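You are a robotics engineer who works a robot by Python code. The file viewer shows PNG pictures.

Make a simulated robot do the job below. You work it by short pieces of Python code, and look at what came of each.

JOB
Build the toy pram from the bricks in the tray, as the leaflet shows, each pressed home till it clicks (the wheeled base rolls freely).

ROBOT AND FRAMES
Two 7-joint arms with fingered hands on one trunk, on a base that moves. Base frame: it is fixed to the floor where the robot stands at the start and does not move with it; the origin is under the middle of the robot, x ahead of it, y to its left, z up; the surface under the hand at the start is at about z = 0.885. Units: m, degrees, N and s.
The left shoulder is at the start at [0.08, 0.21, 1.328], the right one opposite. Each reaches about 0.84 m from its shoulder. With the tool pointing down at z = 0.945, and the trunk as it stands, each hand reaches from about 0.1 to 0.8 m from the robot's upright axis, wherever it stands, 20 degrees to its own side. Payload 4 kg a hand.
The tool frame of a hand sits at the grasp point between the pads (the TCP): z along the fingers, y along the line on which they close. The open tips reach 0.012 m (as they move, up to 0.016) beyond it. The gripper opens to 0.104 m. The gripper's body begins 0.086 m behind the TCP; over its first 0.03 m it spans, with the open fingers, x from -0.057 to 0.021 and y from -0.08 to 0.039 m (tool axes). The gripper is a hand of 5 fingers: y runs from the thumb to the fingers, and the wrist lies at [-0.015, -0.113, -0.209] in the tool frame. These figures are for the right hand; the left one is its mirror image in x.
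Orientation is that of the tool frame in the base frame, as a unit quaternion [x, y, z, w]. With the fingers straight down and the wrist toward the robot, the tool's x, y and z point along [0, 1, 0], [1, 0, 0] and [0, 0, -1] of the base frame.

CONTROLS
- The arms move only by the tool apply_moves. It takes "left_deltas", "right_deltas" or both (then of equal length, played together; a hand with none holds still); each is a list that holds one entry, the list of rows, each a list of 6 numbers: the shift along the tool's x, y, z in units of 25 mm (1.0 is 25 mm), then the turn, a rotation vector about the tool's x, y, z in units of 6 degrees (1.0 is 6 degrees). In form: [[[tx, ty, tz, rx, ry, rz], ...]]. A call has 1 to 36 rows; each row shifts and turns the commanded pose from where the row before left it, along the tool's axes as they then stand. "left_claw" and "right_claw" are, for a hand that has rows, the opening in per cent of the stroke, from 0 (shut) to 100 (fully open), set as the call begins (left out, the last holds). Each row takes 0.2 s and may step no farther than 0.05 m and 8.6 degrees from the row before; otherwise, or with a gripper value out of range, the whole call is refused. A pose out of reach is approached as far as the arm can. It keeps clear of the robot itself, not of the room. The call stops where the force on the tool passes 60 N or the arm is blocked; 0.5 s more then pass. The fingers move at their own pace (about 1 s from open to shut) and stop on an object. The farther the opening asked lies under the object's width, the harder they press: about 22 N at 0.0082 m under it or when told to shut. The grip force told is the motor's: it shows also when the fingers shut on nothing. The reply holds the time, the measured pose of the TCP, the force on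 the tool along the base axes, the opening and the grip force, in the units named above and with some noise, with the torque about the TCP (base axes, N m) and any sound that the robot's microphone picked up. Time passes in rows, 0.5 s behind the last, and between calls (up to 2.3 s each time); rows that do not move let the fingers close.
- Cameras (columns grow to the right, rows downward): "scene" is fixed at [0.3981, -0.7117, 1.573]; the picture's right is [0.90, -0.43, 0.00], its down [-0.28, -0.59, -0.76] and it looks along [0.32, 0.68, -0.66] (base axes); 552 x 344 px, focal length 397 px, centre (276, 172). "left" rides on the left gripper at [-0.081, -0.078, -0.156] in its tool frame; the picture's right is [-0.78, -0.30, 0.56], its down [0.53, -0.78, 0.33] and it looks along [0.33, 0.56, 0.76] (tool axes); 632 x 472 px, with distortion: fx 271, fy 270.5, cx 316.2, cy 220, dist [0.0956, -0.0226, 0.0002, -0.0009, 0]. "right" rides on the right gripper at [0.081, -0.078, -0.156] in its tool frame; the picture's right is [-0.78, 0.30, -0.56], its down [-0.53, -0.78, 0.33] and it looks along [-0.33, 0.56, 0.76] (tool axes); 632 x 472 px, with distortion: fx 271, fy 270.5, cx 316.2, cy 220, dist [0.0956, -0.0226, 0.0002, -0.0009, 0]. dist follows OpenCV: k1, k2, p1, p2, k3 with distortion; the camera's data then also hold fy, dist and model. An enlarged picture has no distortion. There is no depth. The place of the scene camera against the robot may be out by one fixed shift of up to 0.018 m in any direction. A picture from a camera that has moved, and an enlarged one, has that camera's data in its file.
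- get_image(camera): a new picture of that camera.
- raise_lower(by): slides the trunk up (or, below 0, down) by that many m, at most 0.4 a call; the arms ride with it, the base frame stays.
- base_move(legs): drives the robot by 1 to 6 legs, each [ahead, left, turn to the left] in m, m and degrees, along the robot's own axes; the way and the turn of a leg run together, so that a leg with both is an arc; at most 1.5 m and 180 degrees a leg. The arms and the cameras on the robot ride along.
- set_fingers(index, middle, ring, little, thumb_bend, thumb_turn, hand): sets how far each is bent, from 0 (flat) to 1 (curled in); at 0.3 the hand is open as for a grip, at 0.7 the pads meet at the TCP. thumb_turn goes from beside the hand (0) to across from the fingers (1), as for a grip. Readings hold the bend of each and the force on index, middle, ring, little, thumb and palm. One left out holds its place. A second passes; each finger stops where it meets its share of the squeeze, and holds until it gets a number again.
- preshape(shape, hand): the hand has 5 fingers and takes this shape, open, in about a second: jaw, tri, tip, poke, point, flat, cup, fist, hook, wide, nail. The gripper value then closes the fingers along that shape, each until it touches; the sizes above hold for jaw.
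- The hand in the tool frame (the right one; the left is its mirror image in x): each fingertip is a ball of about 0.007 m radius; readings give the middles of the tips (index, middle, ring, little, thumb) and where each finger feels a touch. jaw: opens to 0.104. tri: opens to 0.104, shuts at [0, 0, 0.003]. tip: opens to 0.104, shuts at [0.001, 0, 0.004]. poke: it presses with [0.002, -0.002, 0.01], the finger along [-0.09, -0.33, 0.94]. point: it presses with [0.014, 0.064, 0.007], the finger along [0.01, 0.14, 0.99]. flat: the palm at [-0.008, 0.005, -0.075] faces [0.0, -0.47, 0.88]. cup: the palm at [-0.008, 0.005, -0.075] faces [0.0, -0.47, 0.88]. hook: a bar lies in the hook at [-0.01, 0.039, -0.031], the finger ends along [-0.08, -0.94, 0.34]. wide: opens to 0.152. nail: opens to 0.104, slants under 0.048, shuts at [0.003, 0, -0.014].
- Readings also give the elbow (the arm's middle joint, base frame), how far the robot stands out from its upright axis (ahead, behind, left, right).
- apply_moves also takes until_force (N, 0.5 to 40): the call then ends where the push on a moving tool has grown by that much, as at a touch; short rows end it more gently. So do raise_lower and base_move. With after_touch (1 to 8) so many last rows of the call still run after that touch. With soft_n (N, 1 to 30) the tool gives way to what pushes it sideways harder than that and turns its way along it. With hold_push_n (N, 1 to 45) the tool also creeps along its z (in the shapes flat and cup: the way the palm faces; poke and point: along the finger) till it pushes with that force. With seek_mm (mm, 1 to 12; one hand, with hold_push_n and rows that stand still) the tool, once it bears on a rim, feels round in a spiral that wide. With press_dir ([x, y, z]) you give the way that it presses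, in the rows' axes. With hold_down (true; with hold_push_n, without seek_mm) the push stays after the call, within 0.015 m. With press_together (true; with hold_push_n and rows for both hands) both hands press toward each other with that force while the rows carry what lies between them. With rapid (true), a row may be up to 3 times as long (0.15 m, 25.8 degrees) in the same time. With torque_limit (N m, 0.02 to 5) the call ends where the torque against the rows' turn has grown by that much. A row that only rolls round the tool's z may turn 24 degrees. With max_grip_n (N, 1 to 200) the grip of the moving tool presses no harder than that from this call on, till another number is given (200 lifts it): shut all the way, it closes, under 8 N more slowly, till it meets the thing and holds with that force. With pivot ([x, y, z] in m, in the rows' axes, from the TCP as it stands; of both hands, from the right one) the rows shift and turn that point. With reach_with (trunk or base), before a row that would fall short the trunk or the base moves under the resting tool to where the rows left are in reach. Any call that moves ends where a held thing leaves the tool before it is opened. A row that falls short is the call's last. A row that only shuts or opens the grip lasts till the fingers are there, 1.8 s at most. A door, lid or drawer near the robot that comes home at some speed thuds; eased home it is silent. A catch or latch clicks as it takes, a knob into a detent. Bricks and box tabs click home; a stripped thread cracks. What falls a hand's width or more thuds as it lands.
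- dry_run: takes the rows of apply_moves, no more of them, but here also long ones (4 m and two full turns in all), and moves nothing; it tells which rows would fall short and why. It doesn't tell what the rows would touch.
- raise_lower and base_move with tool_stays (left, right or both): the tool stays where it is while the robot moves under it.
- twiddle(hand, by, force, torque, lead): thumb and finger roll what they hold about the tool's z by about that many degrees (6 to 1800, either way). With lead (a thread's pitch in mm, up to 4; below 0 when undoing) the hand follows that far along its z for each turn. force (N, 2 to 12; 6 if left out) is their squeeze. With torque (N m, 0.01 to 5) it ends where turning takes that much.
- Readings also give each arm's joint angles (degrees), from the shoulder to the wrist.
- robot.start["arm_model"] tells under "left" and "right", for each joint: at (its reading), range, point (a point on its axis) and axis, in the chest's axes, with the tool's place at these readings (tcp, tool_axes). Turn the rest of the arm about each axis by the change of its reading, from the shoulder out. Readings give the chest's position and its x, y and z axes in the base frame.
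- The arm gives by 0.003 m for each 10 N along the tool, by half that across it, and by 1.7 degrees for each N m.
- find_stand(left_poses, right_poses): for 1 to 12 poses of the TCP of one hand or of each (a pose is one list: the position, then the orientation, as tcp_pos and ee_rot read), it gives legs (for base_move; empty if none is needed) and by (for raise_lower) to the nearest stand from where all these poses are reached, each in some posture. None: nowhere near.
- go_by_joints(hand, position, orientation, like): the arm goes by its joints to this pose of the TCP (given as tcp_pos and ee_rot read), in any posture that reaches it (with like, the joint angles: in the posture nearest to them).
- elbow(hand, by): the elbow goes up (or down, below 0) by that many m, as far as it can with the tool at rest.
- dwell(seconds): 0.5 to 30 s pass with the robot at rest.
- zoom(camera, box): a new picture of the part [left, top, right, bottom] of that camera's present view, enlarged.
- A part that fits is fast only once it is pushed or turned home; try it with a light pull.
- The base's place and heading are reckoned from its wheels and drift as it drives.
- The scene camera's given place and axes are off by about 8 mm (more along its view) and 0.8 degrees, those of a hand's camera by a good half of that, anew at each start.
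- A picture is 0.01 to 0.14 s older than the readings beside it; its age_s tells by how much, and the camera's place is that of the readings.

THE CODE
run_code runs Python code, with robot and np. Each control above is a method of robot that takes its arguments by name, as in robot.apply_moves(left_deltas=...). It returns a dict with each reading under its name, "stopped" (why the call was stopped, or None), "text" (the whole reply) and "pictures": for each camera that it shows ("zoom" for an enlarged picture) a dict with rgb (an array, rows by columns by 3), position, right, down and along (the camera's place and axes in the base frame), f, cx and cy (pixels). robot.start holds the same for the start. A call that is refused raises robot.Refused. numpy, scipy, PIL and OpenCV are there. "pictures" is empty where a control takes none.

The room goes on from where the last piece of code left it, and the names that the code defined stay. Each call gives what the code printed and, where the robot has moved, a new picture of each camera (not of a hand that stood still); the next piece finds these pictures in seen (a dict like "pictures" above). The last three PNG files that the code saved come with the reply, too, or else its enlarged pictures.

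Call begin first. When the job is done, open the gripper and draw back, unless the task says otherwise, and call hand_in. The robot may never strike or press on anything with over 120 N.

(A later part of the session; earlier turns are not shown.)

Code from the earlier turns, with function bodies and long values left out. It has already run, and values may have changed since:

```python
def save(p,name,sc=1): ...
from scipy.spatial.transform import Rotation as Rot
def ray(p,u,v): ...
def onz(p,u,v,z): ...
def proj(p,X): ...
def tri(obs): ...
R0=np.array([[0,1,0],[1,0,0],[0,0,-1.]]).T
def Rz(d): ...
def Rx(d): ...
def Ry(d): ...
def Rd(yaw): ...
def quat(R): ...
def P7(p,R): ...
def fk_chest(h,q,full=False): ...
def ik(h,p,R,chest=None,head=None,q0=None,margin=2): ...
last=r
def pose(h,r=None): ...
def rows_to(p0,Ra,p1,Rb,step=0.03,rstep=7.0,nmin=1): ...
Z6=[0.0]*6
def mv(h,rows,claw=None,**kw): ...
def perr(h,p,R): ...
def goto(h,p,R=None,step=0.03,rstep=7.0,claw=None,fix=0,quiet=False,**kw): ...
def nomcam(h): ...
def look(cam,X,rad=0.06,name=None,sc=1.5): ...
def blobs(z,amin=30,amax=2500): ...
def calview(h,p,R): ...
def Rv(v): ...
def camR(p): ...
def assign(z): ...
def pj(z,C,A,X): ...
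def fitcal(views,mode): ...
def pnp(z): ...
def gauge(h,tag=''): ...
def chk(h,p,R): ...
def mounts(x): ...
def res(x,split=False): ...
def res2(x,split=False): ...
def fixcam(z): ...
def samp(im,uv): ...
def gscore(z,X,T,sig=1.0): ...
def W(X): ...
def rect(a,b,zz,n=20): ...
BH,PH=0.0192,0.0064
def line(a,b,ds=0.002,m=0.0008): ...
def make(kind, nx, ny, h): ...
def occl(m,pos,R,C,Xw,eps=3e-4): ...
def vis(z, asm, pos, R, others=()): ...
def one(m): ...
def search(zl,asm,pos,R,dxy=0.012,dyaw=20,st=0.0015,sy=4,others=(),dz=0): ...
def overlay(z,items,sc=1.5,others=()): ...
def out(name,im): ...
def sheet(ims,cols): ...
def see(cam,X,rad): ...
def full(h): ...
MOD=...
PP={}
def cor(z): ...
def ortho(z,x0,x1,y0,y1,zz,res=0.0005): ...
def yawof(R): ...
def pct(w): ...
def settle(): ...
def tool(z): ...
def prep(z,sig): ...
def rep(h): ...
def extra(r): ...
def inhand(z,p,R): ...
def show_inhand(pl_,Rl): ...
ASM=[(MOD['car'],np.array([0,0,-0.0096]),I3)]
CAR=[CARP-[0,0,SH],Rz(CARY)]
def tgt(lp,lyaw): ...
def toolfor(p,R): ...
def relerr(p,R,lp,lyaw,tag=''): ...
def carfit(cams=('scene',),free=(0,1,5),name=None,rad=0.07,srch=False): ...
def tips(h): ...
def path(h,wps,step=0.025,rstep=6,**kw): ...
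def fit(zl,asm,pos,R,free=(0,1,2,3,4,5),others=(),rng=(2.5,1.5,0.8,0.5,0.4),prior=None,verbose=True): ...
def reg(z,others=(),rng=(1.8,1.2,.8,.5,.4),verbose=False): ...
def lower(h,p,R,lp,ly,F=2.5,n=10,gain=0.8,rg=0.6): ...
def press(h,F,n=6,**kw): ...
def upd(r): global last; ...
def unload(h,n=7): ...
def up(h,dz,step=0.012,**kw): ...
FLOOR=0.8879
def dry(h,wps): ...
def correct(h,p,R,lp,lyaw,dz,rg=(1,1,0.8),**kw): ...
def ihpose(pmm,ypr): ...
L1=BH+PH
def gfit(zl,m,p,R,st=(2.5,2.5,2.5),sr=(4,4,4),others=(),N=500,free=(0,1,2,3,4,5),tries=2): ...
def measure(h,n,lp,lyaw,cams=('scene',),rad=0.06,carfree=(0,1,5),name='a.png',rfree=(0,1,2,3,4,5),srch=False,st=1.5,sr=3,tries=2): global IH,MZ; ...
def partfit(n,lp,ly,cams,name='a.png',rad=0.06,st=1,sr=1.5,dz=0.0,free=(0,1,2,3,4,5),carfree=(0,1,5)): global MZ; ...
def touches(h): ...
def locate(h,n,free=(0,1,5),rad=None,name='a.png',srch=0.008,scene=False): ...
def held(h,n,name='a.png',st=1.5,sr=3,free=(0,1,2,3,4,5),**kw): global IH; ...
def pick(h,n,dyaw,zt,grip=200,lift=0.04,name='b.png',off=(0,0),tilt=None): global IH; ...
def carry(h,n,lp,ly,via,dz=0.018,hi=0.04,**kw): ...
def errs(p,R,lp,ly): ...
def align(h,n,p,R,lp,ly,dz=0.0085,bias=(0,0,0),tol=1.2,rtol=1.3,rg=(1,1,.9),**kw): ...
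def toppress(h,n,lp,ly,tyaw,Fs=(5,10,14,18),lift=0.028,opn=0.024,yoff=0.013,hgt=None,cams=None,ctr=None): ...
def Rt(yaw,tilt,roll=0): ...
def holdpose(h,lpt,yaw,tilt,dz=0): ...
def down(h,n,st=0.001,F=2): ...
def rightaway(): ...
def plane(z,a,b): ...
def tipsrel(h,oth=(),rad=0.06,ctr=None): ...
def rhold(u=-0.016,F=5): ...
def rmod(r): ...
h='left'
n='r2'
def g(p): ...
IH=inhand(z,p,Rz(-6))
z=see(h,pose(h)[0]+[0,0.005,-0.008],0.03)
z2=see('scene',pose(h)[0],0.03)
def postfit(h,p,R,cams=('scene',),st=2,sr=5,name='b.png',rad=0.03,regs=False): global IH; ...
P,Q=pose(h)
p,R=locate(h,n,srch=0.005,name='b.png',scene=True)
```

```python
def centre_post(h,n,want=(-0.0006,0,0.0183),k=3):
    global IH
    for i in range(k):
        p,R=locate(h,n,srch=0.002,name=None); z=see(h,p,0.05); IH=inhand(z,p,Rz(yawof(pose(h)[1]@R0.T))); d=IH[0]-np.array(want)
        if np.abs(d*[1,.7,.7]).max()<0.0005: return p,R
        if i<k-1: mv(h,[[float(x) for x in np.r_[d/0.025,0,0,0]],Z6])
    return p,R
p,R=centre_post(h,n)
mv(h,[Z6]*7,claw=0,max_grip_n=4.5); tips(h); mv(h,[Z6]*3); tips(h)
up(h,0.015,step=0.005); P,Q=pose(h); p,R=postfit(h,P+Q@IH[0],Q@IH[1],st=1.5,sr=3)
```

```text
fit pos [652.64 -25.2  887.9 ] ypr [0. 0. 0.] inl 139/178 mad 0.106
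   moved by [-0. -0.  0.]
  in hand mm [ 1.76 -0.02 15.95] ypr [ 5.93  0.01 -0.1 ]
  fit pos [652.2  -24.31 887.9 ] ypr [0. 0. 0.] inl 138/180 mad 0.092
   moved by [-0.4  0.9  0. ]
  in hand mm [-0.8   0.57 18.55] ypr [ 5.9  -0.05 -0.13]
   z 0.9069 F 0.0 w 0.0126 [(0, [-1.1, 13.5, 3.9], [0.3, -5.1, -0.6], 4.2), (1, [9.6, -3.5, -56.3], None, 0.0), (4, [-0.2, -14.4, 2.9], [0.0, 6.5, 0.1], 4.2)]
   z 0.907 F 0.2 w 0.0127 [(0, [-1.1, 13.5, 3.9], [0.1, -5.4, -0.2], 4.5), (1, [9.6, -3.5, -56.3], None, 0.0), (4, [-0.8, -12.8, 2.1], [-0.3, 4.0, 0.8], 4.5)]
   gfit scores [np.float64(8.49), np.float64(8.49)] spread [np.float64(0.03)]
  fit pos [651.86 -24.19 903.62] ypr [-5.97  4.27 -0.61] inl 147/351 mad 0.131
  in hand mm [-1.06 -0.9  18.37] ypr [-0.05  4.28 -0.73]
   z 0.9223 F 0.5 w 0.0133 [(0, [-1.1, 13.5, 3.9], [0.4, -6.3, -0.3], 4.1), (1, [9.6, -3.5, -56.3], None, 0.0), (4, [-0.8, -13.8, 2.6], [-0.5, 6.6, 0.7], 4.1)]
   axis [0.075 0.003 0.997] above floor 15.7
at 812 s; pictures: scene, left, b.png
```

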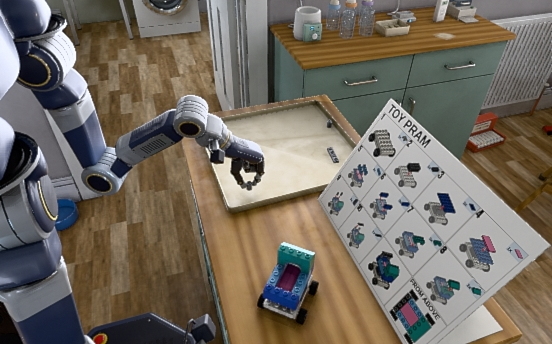

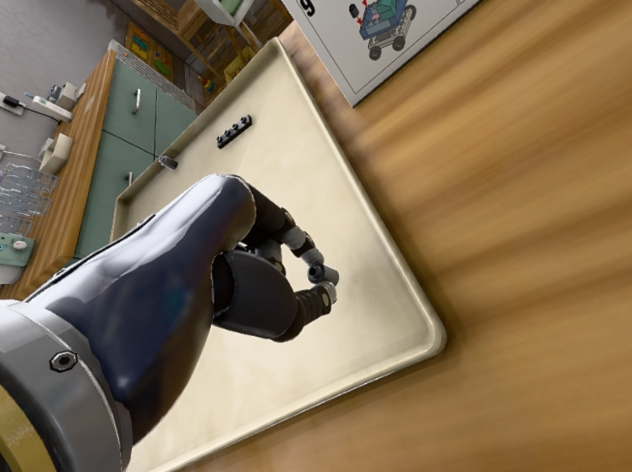

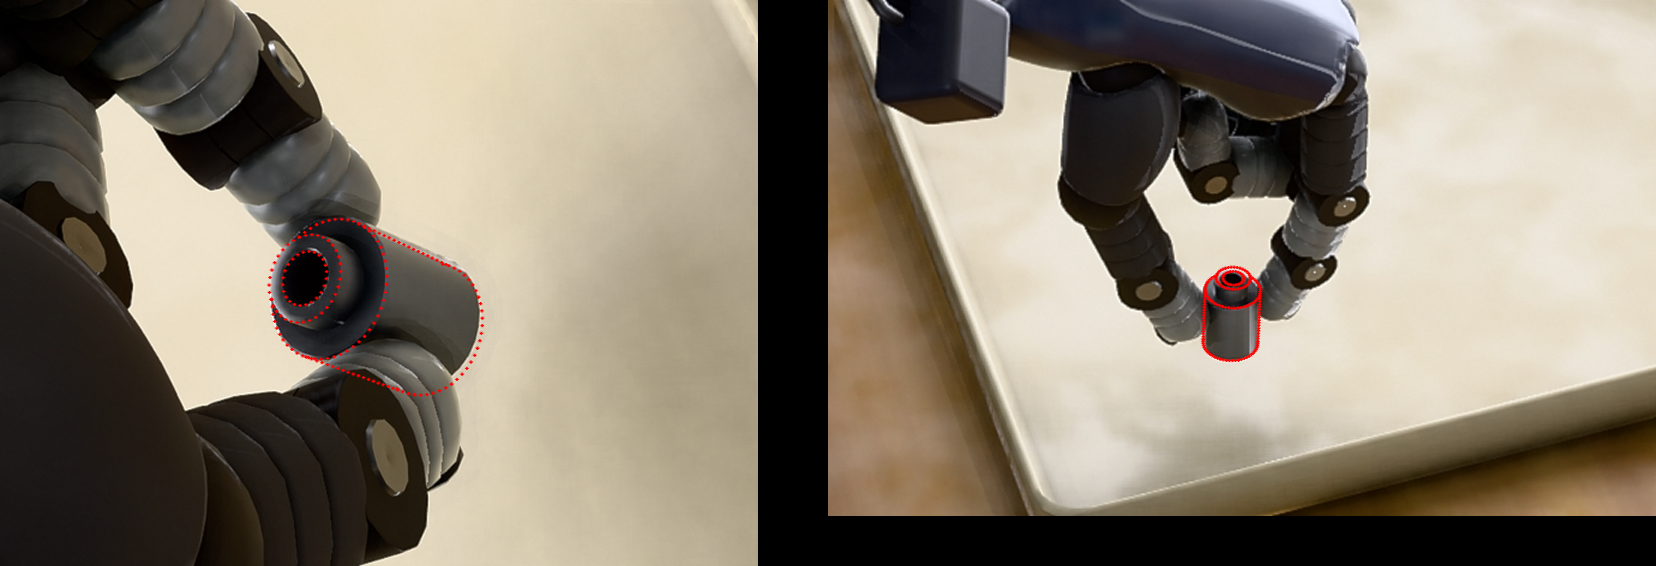

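```python
lp=np.array([-0.040,-0.024,L1+BH]); ly=-90; HN='r2'
P,Q=pose(h); RF=(0,1,2,3,4)
p,R=tgt(lp,ly); Pq,Qq=toolfor(p,R)
path(h,[(np.r_[P[:2],1.0],Q),([0.60,-0.15,1.04],Rd(-35)),(np.r_[Pq[:2],1.04],Qq),(Pq+[0,0,0.018],Qq)],step=0.02); tips(h)
p,R=measure(h,'r2',lp,ly,st=1.5,sr=3,rfree=RF,rad=0.055)
```

```text
left err [-2.2  0.2 -0.1] [-0.3 -0.2 -0.1] elb [0.4448, -0.016, 1.0428] q [-42.7, 51.0, -21.1, 69.8, 2.0, -79.1, 21.1] w 0.0133 4.9
   z 0.9975 F 0.3 w 0.0133 [(0, [-1.1, 13.5, 3.9], [-0.2, -6.3, -0.1], 4.1), (1, [9.6, -3.5, -56.3], None, 0.1), (4, [-0.8, -13.8, 2.6], [-0.4, 5.6, 0.5], 4.2)]
car  fit pos [ 605.88 -329.1   916.45] ypr [40.88  0.    0.  ] inl 409/1292 mad 0.146
reg  fit pos [ 606.43 -329.93  915.72] ypr [40.77 -0.02 -0.05] inl 511/1145 mad 0.141
   gfit scores [np.float64(9.2), np.float64(9.2)] spread [np.float64(0.02)]
  fit pos [ 589.74 -372.75  980.65] ypr [-49.08  -2.37  -0.22] inl 221/363 mad 0.120
   joint err uvz [-0.77  1.56 19.4 ] rot [-2.37  0.22  0.03]
  in hand mm [-1.33 -0.2  17.81] ypr [-0.02  2.21 -0.95]
at 819 s; pictures: scene, left, a.png
```

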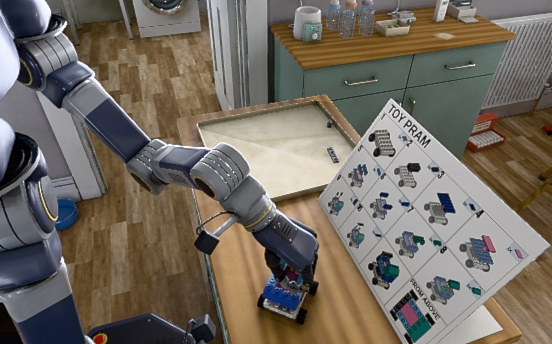

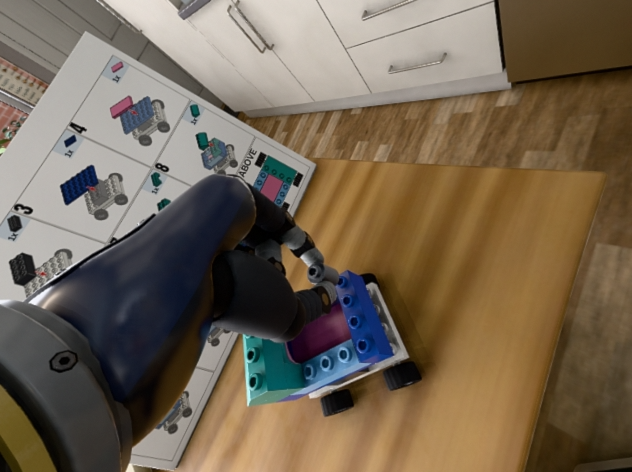

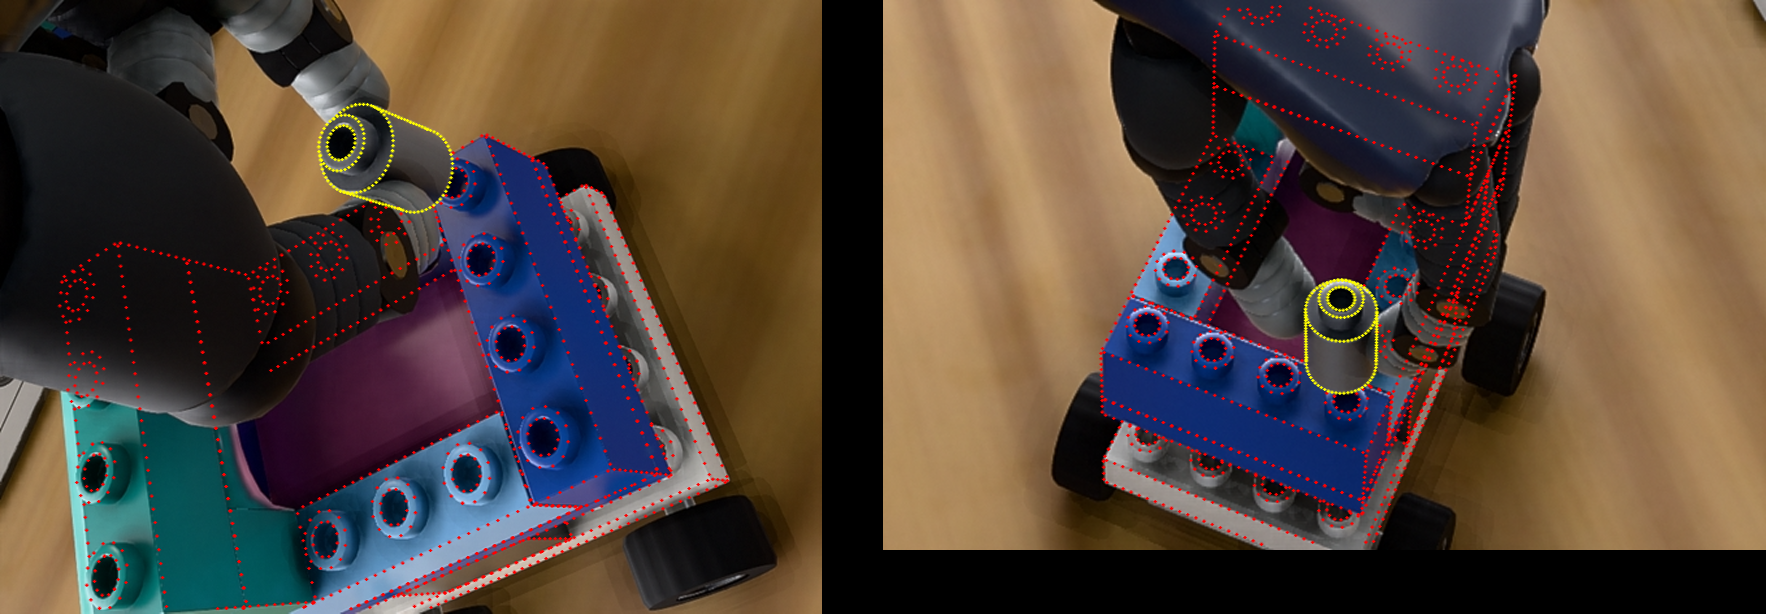

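```python
p,R,ok=align(h,'r2',p,R,lp,ly,dz=0.0075,tol=0.8,rtol=1.6,rg=(.9,.9,0),rfree=RF,rad=0.055); print(ok); tips(h)
```

```text
move [  1.99  -1.22 -11.87] [1.74 1.24 0.  ]
car  fit pos [ 605.97 -329.26  916.45] ypr [40.67  0.    0.  ] inl 324/1272 mad 0.142
reg  fit pos [ 606.07 -329.58  916.04] ypr [40.69  0.03 -0.02] inl 507/1098 mad 0.136
   gfit scores [np.float64(9.1), np.float64(9.1)] spread [np.float64(0.03)]
  fit pos [ 591.02 -373.64  968.93] ypr [-49.21  -0.12  -0.15] inl 222/363 mad 0.113
   joint err uvz [-0.26  0.08  7.68] rot [-0.12  0.15  0.12]
  in hand mm [-1.44 -0.22 17.72] ypr [-0.02  2.2  -1.12]
True
   z 0.9861 F 0.6 w 0.0133 [(0, [-1.1, 13.5, 3.9], [0.4, -5.7, 0.7], 4.1), (1, [9.6, -3.5, -56.3], None, 0.1), (4, [-0.8, -13.8, 2.6], [0.2, 5.7, 0.2], 4.1)]
at 820 s; pictures: scene, left, a.png
```

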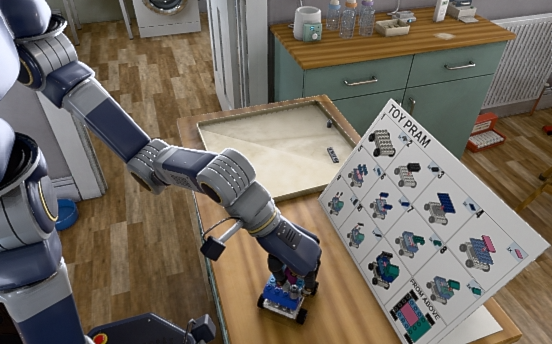

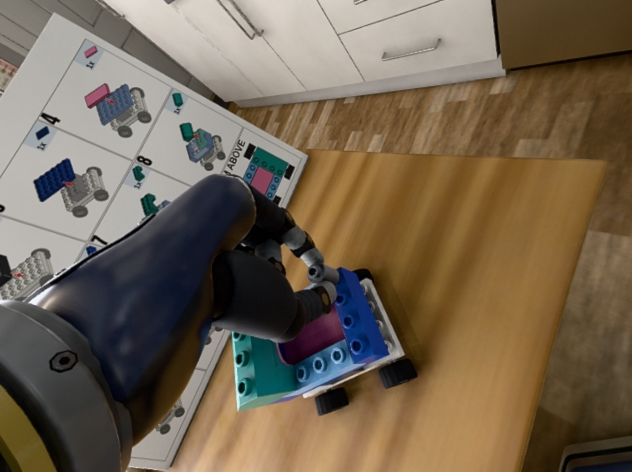

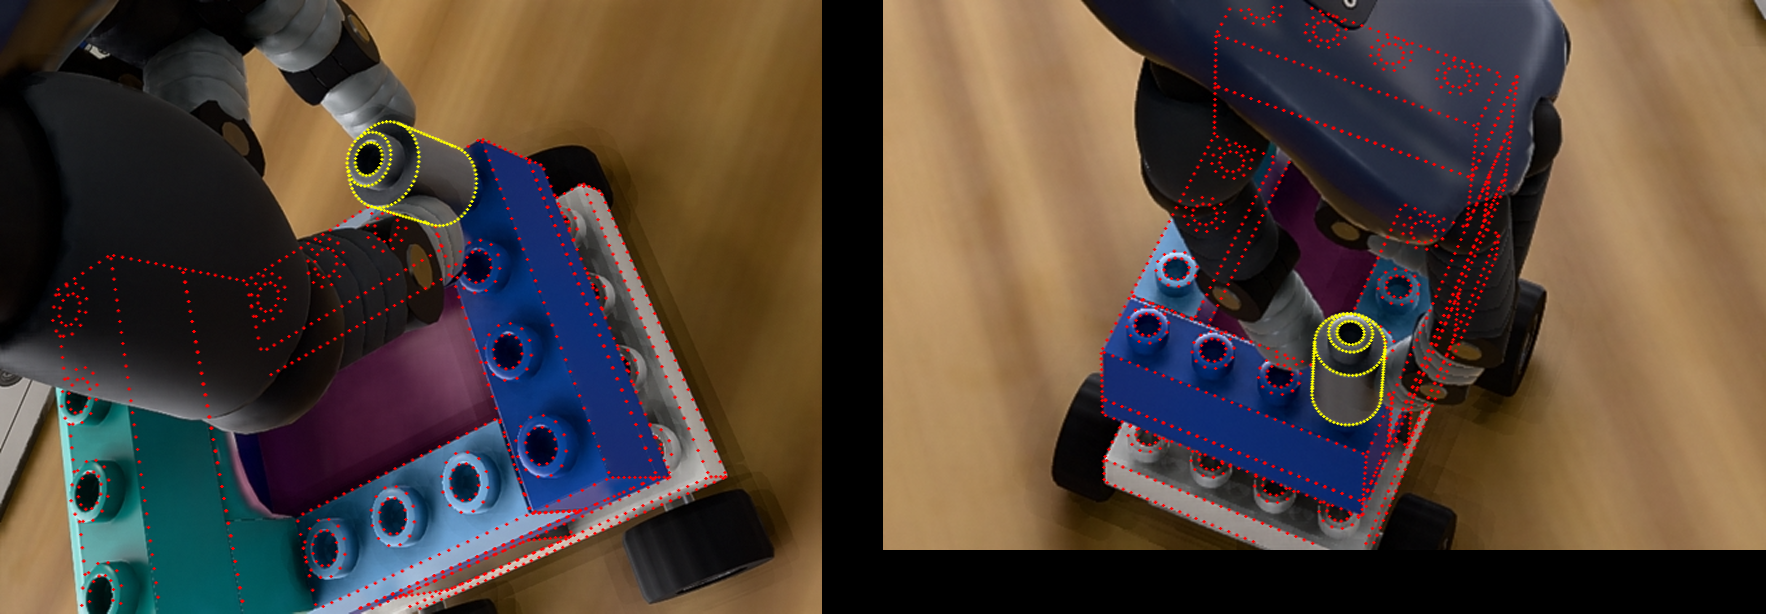

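```python
P,Q=pose(h); print(((P+np.array(last['left_fingertips'])@Q.T-CAR[0])@CAR[1]*1000).round(0))
r=lower(h,p,R,lp,ly,F=1.5,n=5,rg=0); tips(h)
p,R=measure(h,'r2',lp,ly,st=1.2,sr=2,rfree=RF,rad=0.055); rep(h)
```

```text
[[-40. -37.  66.]
 [-30. -17. 126.]
 [-15. -16. 134.]
 [ -3. -14. 138.]
 [-40. -10.  66.]]
STOPPED stopped in row 6 (left hand): the force on the tool changed by as much as was asked; the commanded pose now lies on the row's line, as far along as the tool got
   z 0.9823 F -0.1 w 0.0137 [(0, [-1.1, 13.5, 3.9], [-0.4, -5.8, 0.0], 4.2), (1, [9.6, -3.5, -56.3], None, 0.0), (4, [-0.8, -13.8, 2.6], [0.1, 5.7, 0.5], 4.4)]
car  fit pos [ 606.08 -329.05  916.45] ypr [40.83  0.    0.  ] inl 283/1278 mad 0.146
reg  fit pos [ 606.39 -329.86  916.24] ypr [40.73  0.02 -0.04] inl 522/1133 mad 0.135
   gfit scores [np.float64(9.37), np.float64(9.37)] spread [np.float64(0.02)]
  fit pos [ 591.39 -373.66  964.52] ypr [-49.13   0.25  -0.88] inl 234/362 mad 0.097
   joint err uvz [-0.28 -0.15  3.27] rot [0.25 0.88 0.04]
  in hand mm [-1.61 -0.41 17.56] ypr [-0.03  2.53 -1.81]
left tcp [0.5923, -0.374, 0.9823] F [0.2, 0.5, 1.2] mF [-0.32, 0.65, -0.15] M [-0.01, 0.01, -0.01] w 0.0137 grip 4.3 ff [3.9, 0.1, 0.0, 0.1, 4.4, 0.0] tips [[-1.1, 13.5, 3.9], [9.6, -3.5, -56.3], [-0.8, -13.8, 2.6]]
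at 822 s; pictures: scene, left, a.png
```

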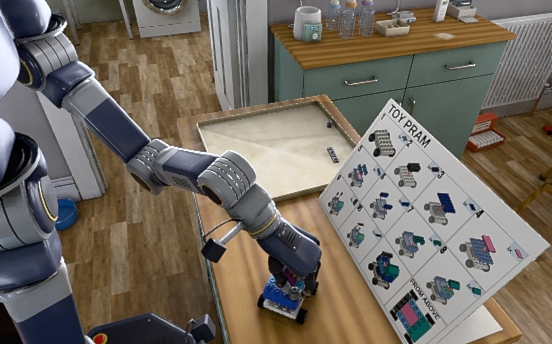

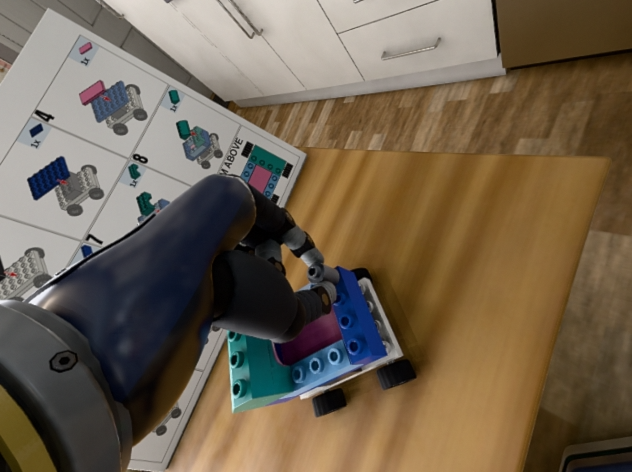

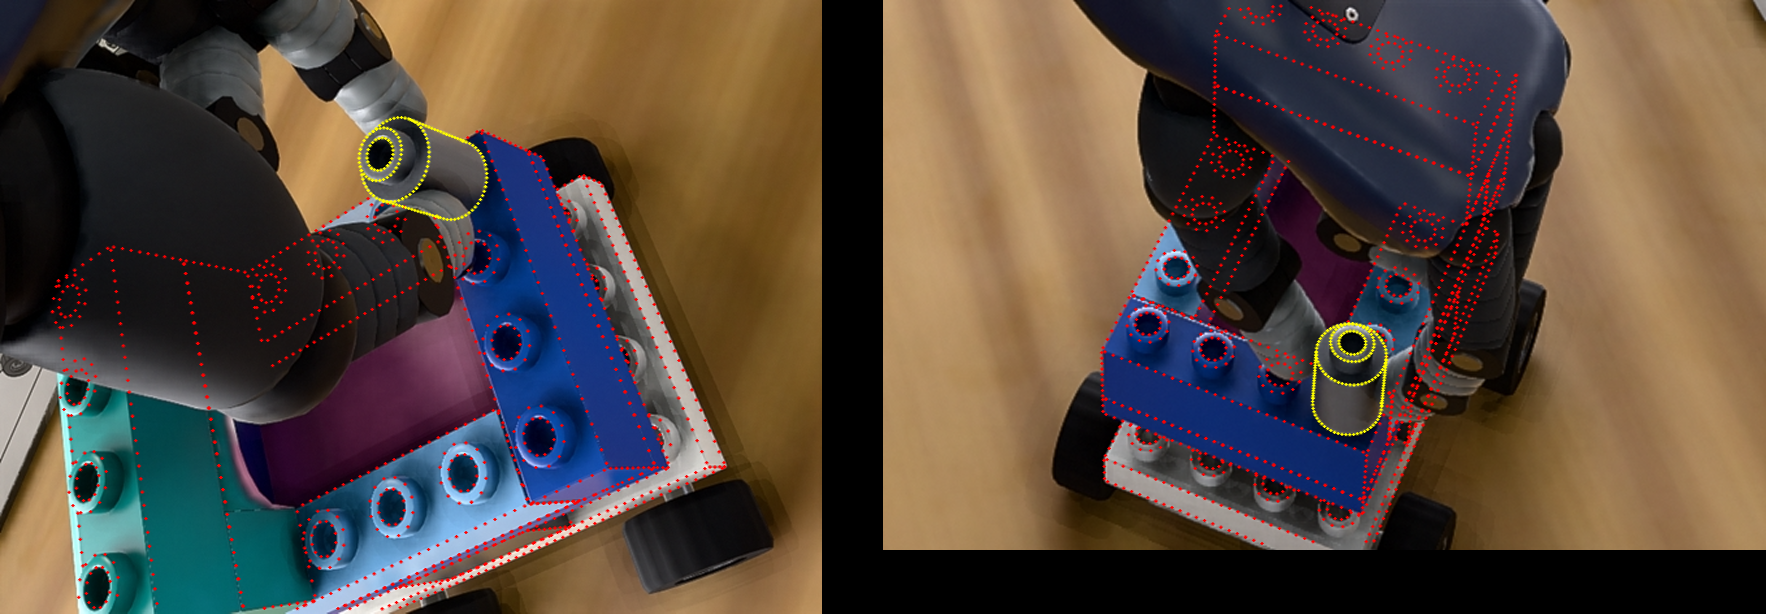

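```python
def tiltcheck(h,oth):
    z=see('scene',CAR[0]+[0,0,0.02],0.075); p_,R_=fit([z],ASM,*CAR,free=(0,1,2,3,4,5),others=oth,verbose=False,prior=[2,2,1,2,2,2])
    a=np.degrees(Rot.from_matrix(CAR[1].T@R_).as_rotvec()); print('   pram shift',(CAR[1].T@(p_-CAR[0])*1000).round(1),'rot',a.round(1)); return np.abs(a[:2]).max()
def softpress(h,n,Fs,nn=4,lim=0.0065):
    z0=pose(h)[0][2]
    for F in Fs:
        c=press(h,F,n=nn); d=z0-pose(h)[0][2]; t=tiltcheck(h,[(MOD[n],*tgt(lp,ly))]); print('   F',F,'drop',round(d*1000,1))
        if c or t>1.8 or d>lim: break
    return c
c=softpress(h,'r2',(2.5,3.5,4.5)); print(c)
p,R=measure(h,'r2',lp,ly,st=1.2,sr=2,rfree=RF,rad=0.055); rep(h)
```

```text
left tcp [0.5926, -0.3752, 0.981] F [-0.9, 0.5, 3.2] mF [-0.15, 0.05, 2.21] M [-0.01, 0.0, -0.03] w 0.0137 grip 4.3 ff [4.4, 0.1, 0.0, 0.0, 4.8, 0.0] tips [[-1.1, 13.5, 3.9], [9.6, -3.5, -56.3], [-0.8, -13.8, 2.6]]
   pram shift [-0.5  0.1 -0.6] rot [-0.1 -0.  -0.1]
   F 2.5 drop 1.3
left tcp [0.5928, -0.3752, 0.9809] F [-0.6, 1.4, 2.9] mF [0.01, 0.15, 2.79] M [0.0, 0.04, -0.01] w 0.0137 grip 4.5 ff [4.3, 0.0, 0.0, 0.1, 4.8, 0.1] tips [[-1.1, 13.5, 3.9], [9.6, -3.5, -56.3], [-0.8, -13.8, 2.6]]
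   pram shift [-0.3  0.1 -0.6] rot [-0.  -0.2 -0. ]
   F 3.5 drop 1.4
left tcp [0.593, -0.3739, 0.9806] F [-0.7, 0.2, 3.9] mF [-0.56, 0.38, 3.42] M [-0.02, 0.06, -0.02] w 0.0137 grip 4.3 ff [4.3, 0.0, 0.0, 0.1, 5.0, 0.1] tips [[-1.1, 13.5, 3.9], [9.6, -3.5, -56.3], [-0.8, -13.8, 2.6]]
   pram shift [-0.4  0.1 -0.5] rot [-0.  -0.2 -0.1]
   F 4.5 drop 1.7
False
car  fit pos [ 605.54 -329.56  916.45] ypr [40.88  0.    0.  ] inl 290/1277 mad 0.143
reg  fit pos [ 606.43 -329.81  916.39] ypr [40.76 -0.04 -0.01] inl 508/1136 mad 0.137
   gfit scores [np.float64(9.47), np.float64(9.47)] spread [np.float64(0.01)]
  fit pos [ 590.87 -374.22  963.43] ypr [-49.15   0.58  -2.39] inl 225/361 mad 0.101
   joint err uvz [-0.33 -0.17  2.18] rot [ 0.58  2.39 -0.02]
  in hand mm [-1.85 -0.44 16.82] ypr [-0.05  2.96 -3.28]
left tcp [0.593, -0.3739, 0.9805] F [-0.2, 0.9, 2.7] mF [-0.1, 0.24, 3.66] M [-0.04, 0.01, 0.04] w 0.0137 grip 4.5 ff [4.3, 0.1, 0.1, 0.0, 5.0, 0.0] tips [[-1.1, 13.5, 3.9], [9.6, -3.5, -56.3], [-0.8, -13.8, 2.6]]
at 826 s; pictures: scene, a.png
```

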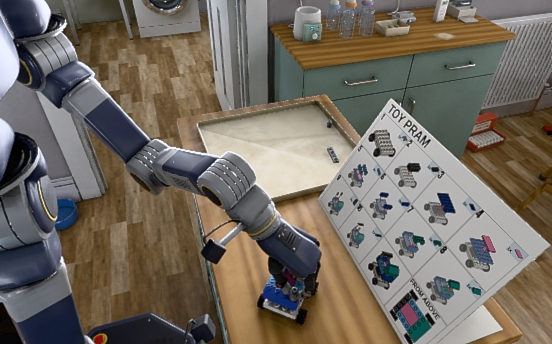

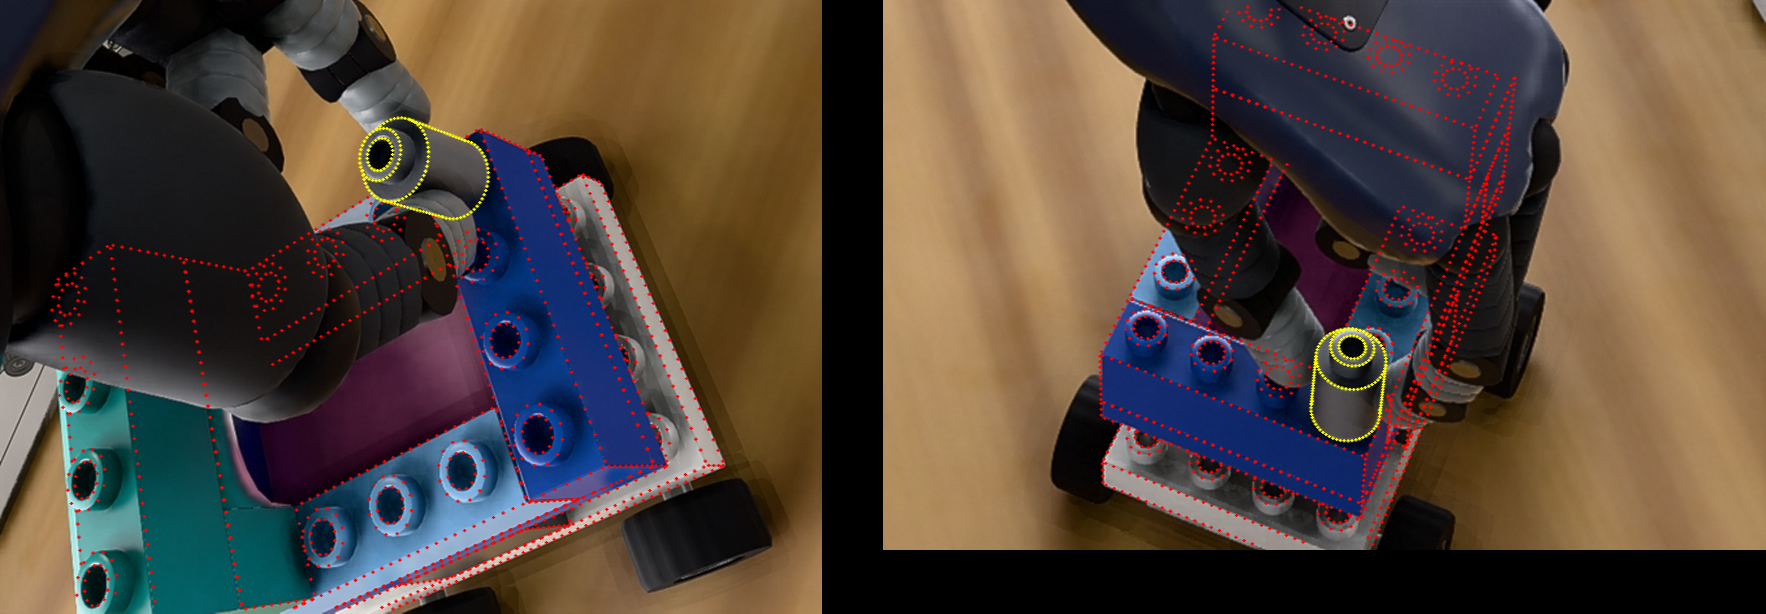

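```python
P,Q=pose(h); d=CAR[1]@np.array([-0.0004,0,0]); mv(h,[[float(x) for x in np.r_[Q.T@d/0.025,0,0,0]]])
c=softpress(h,'r2',(5,5.5,6,6.5),lim=0.004); print(c)
p,R=measure(h,'r2',lp,ly,st=1.2,sr=2,rfree=RF,rad=0.055); rep(h); touches(h)
```

```text
left tcp [0.5916, -0.3736, 0.9779] F [-0.9, -0.1, 4.7] mF [-0.03, 0.15, 3.41] M [0.0, 0.04, 0.02] w 0.0137 grip 5.0 ff [4.5, 0.0, 0.1, 0.0, 5.9, 0.0] tips [[-1.1, 13.5, 3.9], [9.6, -3.5, -56.3], [-1.1, -12.7, 1.7]]
   pram shift [-0.3  0.2 -0.4] rot [ 0.  -0.2 -0.1]
   F 5 drop 1.9
left tcp [0.5917, -0.3735, 0.9776] F [-0.8, 0.2, 5.7] mF [-0.79, 0.38, 4.98] M [0.03, 0.07, 0.02] w 0.0141 grip 4.7 ff [4.4, 0.1, 0.0, 0.0, 7.5, 0.1] tips [[-1.1, 13.5, 3.9], [9.6, -3.5, -56.3], [-1.1, -12.7, 1.7]]
   pram shift [1.3 0.2 0.3] rot [ 0.  -1.6  0. ]
   F 5.5 drop 2.2
left tcp [0.5924, -0.3748, 0.9731] F [-0.6, 1.1, 2.6] mF [-0.24, 0.53, 2.78] M [0.04, -0.01, 0.0] w 0.014 grip 4.6 ff [4.3, 0.0, 0.0, 0.0, 6.8, 0.0] tips [[-1.1, 13.5, 3.9], [9.6, -3.5, -56.3], [-0.5, -13.0, 2.0]]
   pram shift [ 1.6 -0.5 -0.1] rot [-1.  -1.8 -0.3]
   F 6 drop 6.7
False
car  fit pos [ 604.63 -330.01  916.45] ypr [41.34  0.    0.  ] inl 187/1285 mad 0.128
reg  fit pos [ 604.41 -329.58  917.17] ypr [41.31  0.01 -0.02] inl 171/1103 mad 0.145
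   gfit scores [np.float64(7.6), np.float64(7.58)] spread [np.float64(0.21)]
  fit pos [ 589.41 -374.11  956.33] ypr [-48.83   4.     5.76] inl 122/293 mad 0.144
   joint err uvz [-0.56  0.94 -4.92] rot [ 3.98 -5.76 -0.37]
  in hand mm [-2.92 -2.98 15.1 ] ypr [0.29 6.28 4.8 ]
left tcp [0.5935, -0.3738, 0.9728] F [0.7, 0.0, 2.8] mF [0.14, 0.0, 2.47] M [0.04, 0.02, 0.01] w 0.014 grip 4.3 ff [4.6, 0.0, 0.0, 0.0, 6.9, 0.0] tips [[-1.1, 13.5, 3.9], [9.6, -3.5, -56.3], [-0.5, -13.0, 2.0]]
   touches uvz [[-38.3, -33.5, 52.9], None, None, None, [-36.7, -15.9, 52.2]]
at 831 s; pictures: scene, left, a.png
```

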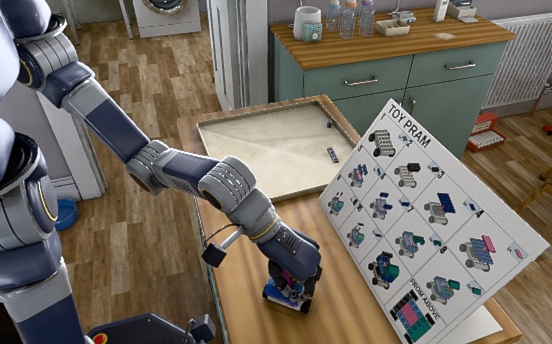

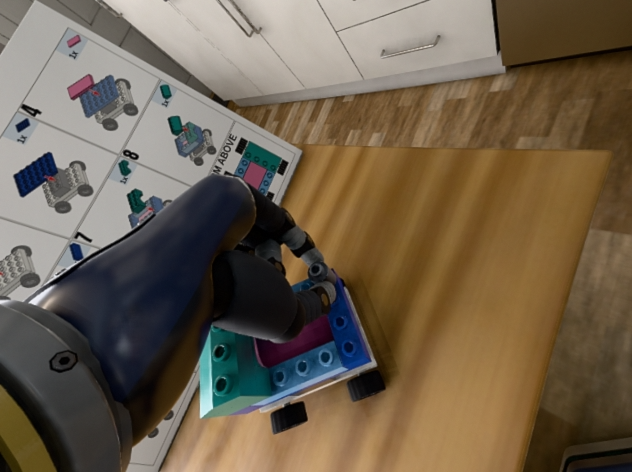

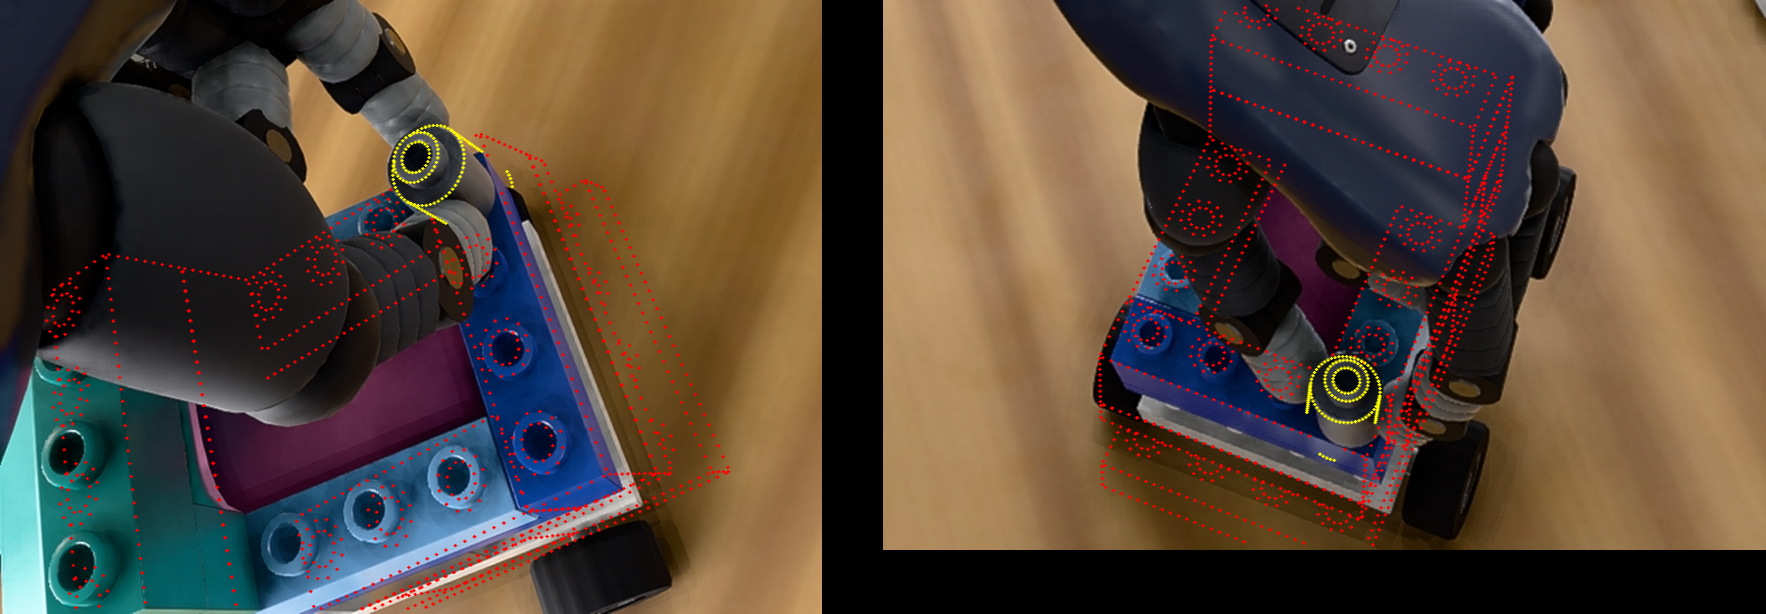

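```python
CAR[0]=np.array([0.6058,-0.3293,0.91645]); CAR[1]=Rz(40.85)
Q=pose(h)[1]
def vrows(h,n,st): Q=pose(h)[1]; return [[float(x) for x in np.r_[Q.T@[0,0,st]/0.025,0,0,0]]]*n
mv(h,vrows(h,10,0.0004)+[Z6]*2); rep(h)
z1=see('scene',CAR[0]+[0,0,0.02],0.075); z2=see(h,CAR[0]+[0,0,0.02],0.075); out('a.png',sheet([overlay(z2,[(ASM,*CAR)],1.2),overlay(z1,[(ASM,*CAR)],1.5)],2))
mv(h,vrows(h,8,0.00025)+[Z6]*2); rep(h)
z1=see('scene',CAR[0]+[0,0,0.02],0.075); z2=see(h,CAR[0]+[0,0,0.02],0.075); out('b.png',sheet([overlay(z2,[(ASM,*CAR)],1.2),overlay(z1,[(ASM,*CAR)],1.5)],2))
```

```text
left tcp [0.5916, -0.3732, 0.9762] F [0.4, -0.9, 2.6] mF [-0.18, -0.14, 2.28] M [0.0, 0.04, 0.0] w 0.0138 grip 4.9 ff [4.7, 0.0, 0.0, 0.0, 4.3, 0.1] tips [[-1.1, 13.5, 3.9], [9.6, -3.5, -56.3], [-0.3, -14.5, 1.6]]
  **  836.4 heard: click
left tcp [0.5916, -0.3735, 0.9778] F [-0.8, -0.1, 3.6] mF [0.43, -0.65, 2.63] M [0.03, 0.06, 0.02] w 0.0124 grip 4.6 ff [4.6, 0.0, 0.0, 0.1, 7.0, 0.0] tips [[-0.3, 11.4, 4.3], [9.6, -3.5, -56.3], [-1.0, -14.0, 3.6]]
at 837 s; pictures: scene, left, a.png, b.png
```

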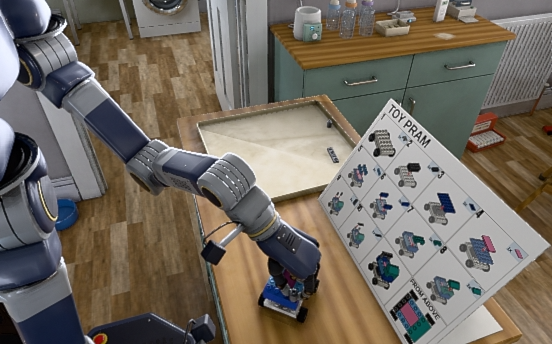

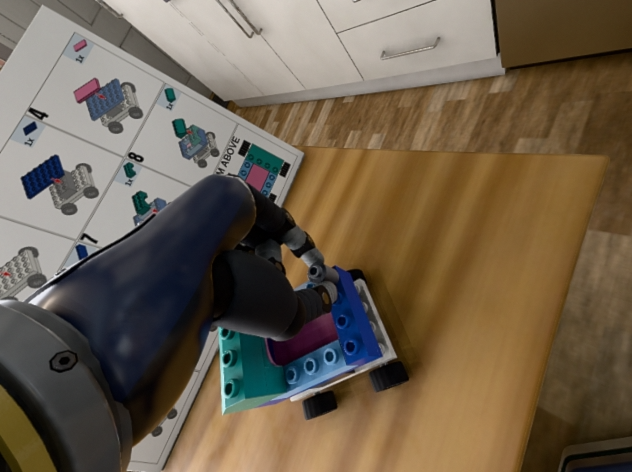

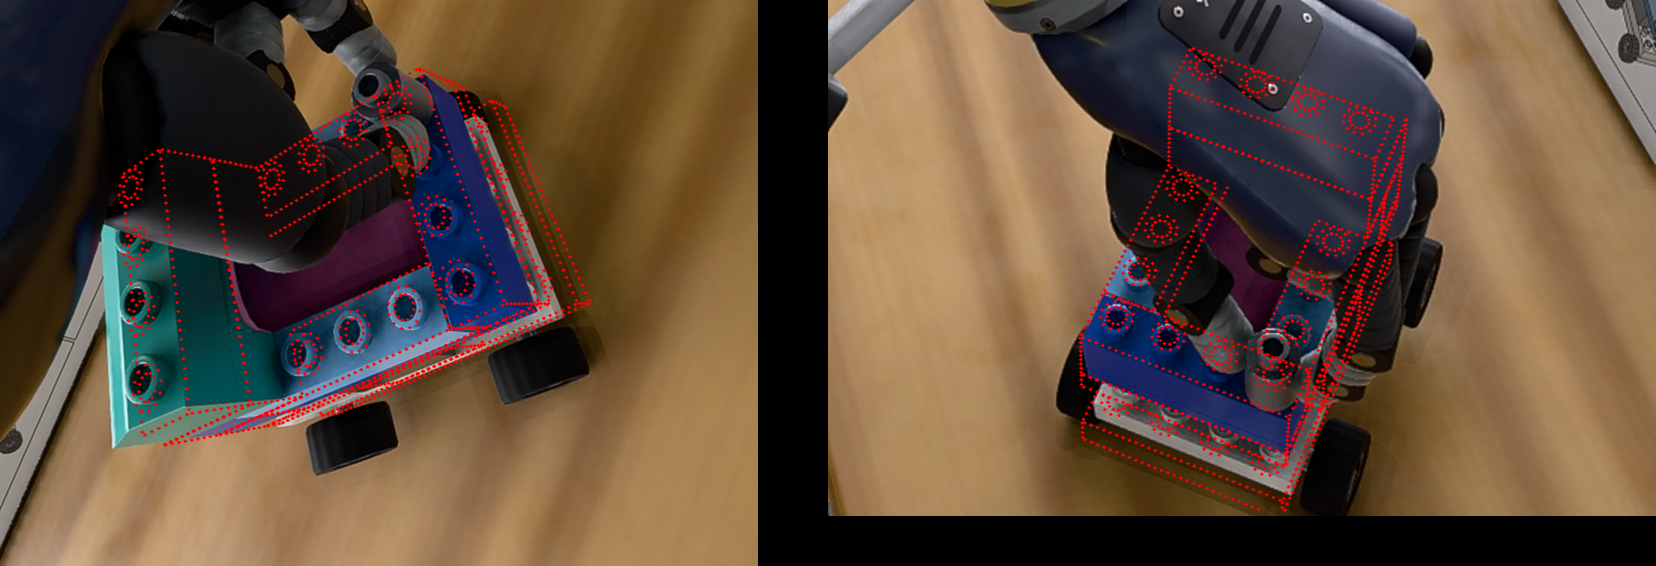

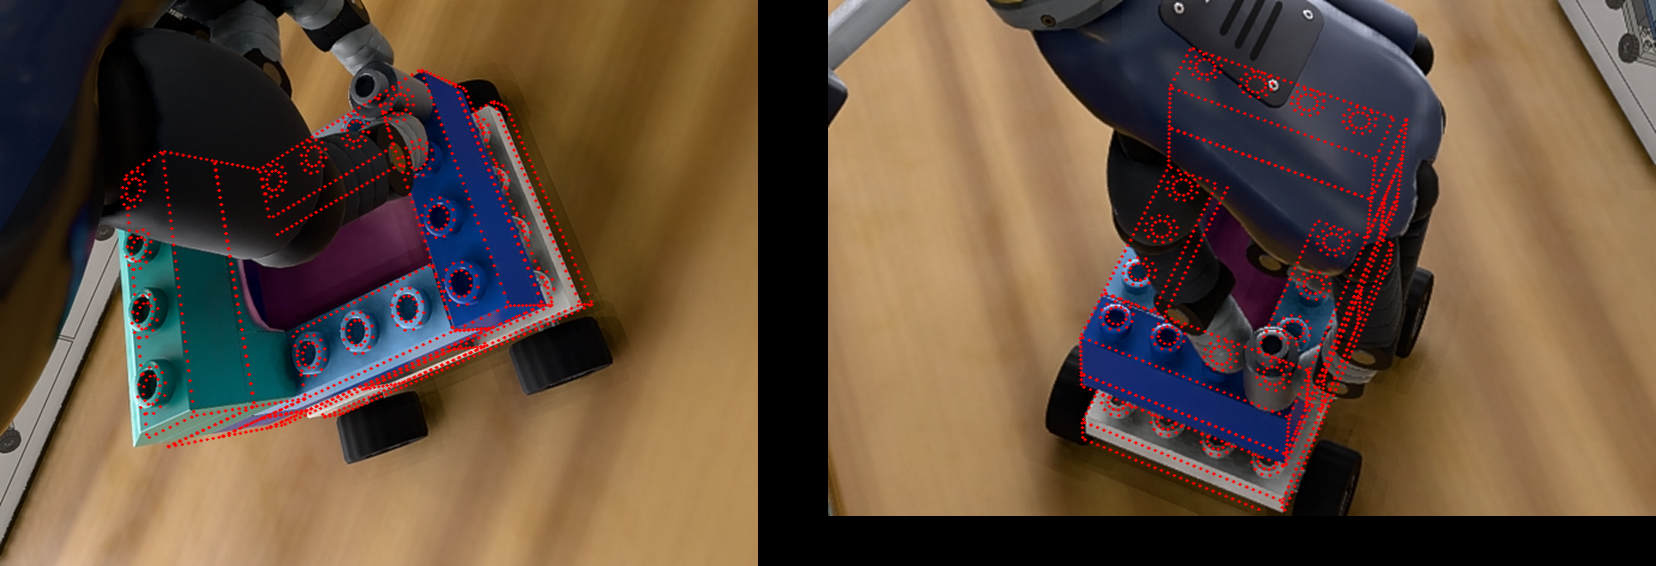

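```python
for i in range(4):
    mv(h,vrows(h,3,0.0002)+[Z6]*3); rep(h)
    if last['left_mean force'][2]<0.9: break
mv(h,[Z6]*3,claw=pct(0.018)); tips(h); mv(h,[Z6]*2,claw=pct(0.026)); tips(h); up(h,0.02,step=0.007); up(h,0.04)
carfit(('scene',),srch=True); tiltcheck(h,[])
p,R=partfit('r2',lp,ly,('scene','left'),rad=0.06,free=RF)
```

```text
left tcp [0.5912, -0.3727, 0.9781] F [0.9, 0.1, 4.0] mF [0.39, -0.22, 2.66] M [0.05, 0.05, 0.0] w 0.012 grip 5.0 ff [4.8, 0.0, 0.0, 0.1, 7.5, 0.1] tips [[-1.0, 12.7, 4.5], [9.6, -3.5, -56.3], [-1.0, -14.0, 3.6]]
left tcp [0.5915, -0.3725, 0.9782] F [0.1, 0.0, 2.0] mF [-0.75, 0.27, 2.44] M [0.01, 0.03, 0.03] w 0.012 grip 4.8 ff [4.5, 0.0, 0.1, 0.1, 7.1, 0.0] tips [[-1.0, 12.7, 4.5], [9.6, -3.5, -56.3], [-1.0, -14.0, 3.6]]
left tcp [0.5913, -0.3731, 0.9784] F [0.0, 0.4, 0.2] mF [-0.42, 0.34, 0.6] M [0.01, 0.01, -0.02] w 0.0118 grip 4.7 ff [3.9, 0.0, 0.0, 0.0, 5.3, 0.1] tips [[-1.0, 12.7, 3.9], [9.6, -3.5, -56.3], [-1.0, -14.0, 3.6]]
   z 0.9784 F 0.3 w 0.017 [(0, [-1.4, 14.5, 3.5], None, 0.0), (1, [9.6, -3.5, -56.3], None, 0.1), (4, [-1.1, -16.1, 3.2], [-2.5, -3.8, 8.6], 1.3)]
   z 0.9777 F -0.3 w 0.0265 [(0, [-0.2, 19.6, 3.3], None, 0.0), (1, [8.7, -2.9, -48.5], None, 0.1), (4, [-0.3, -20.7, 2.8], None, 0.0)]
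  fit pos [ 605.42 -329.6   916.45] ypr [40.44  0.    0.  ] inl 503/1359 mad 0.146
   pram shift [ 0.4  0.1 -0.2] rot [ 0.  -0.2  0. ]
car  fit pos [ 605.37 -329.64  916.45] ypr [40.47  0.    0.  ] inl 537/1283 mad 0.129
   gfit scores [np.float64(9.63)] spread []
  fit pos [ 591.02 -373.6   961.24] ypr [-49.54  -0.51   2.52] inl 223/326 mad 0.107
    err uvz [ 0.55 -0.12 -0.01] rot [-0.51 -2.52 -0.01]
at 846 s; pictures: scene, left, a.png
```

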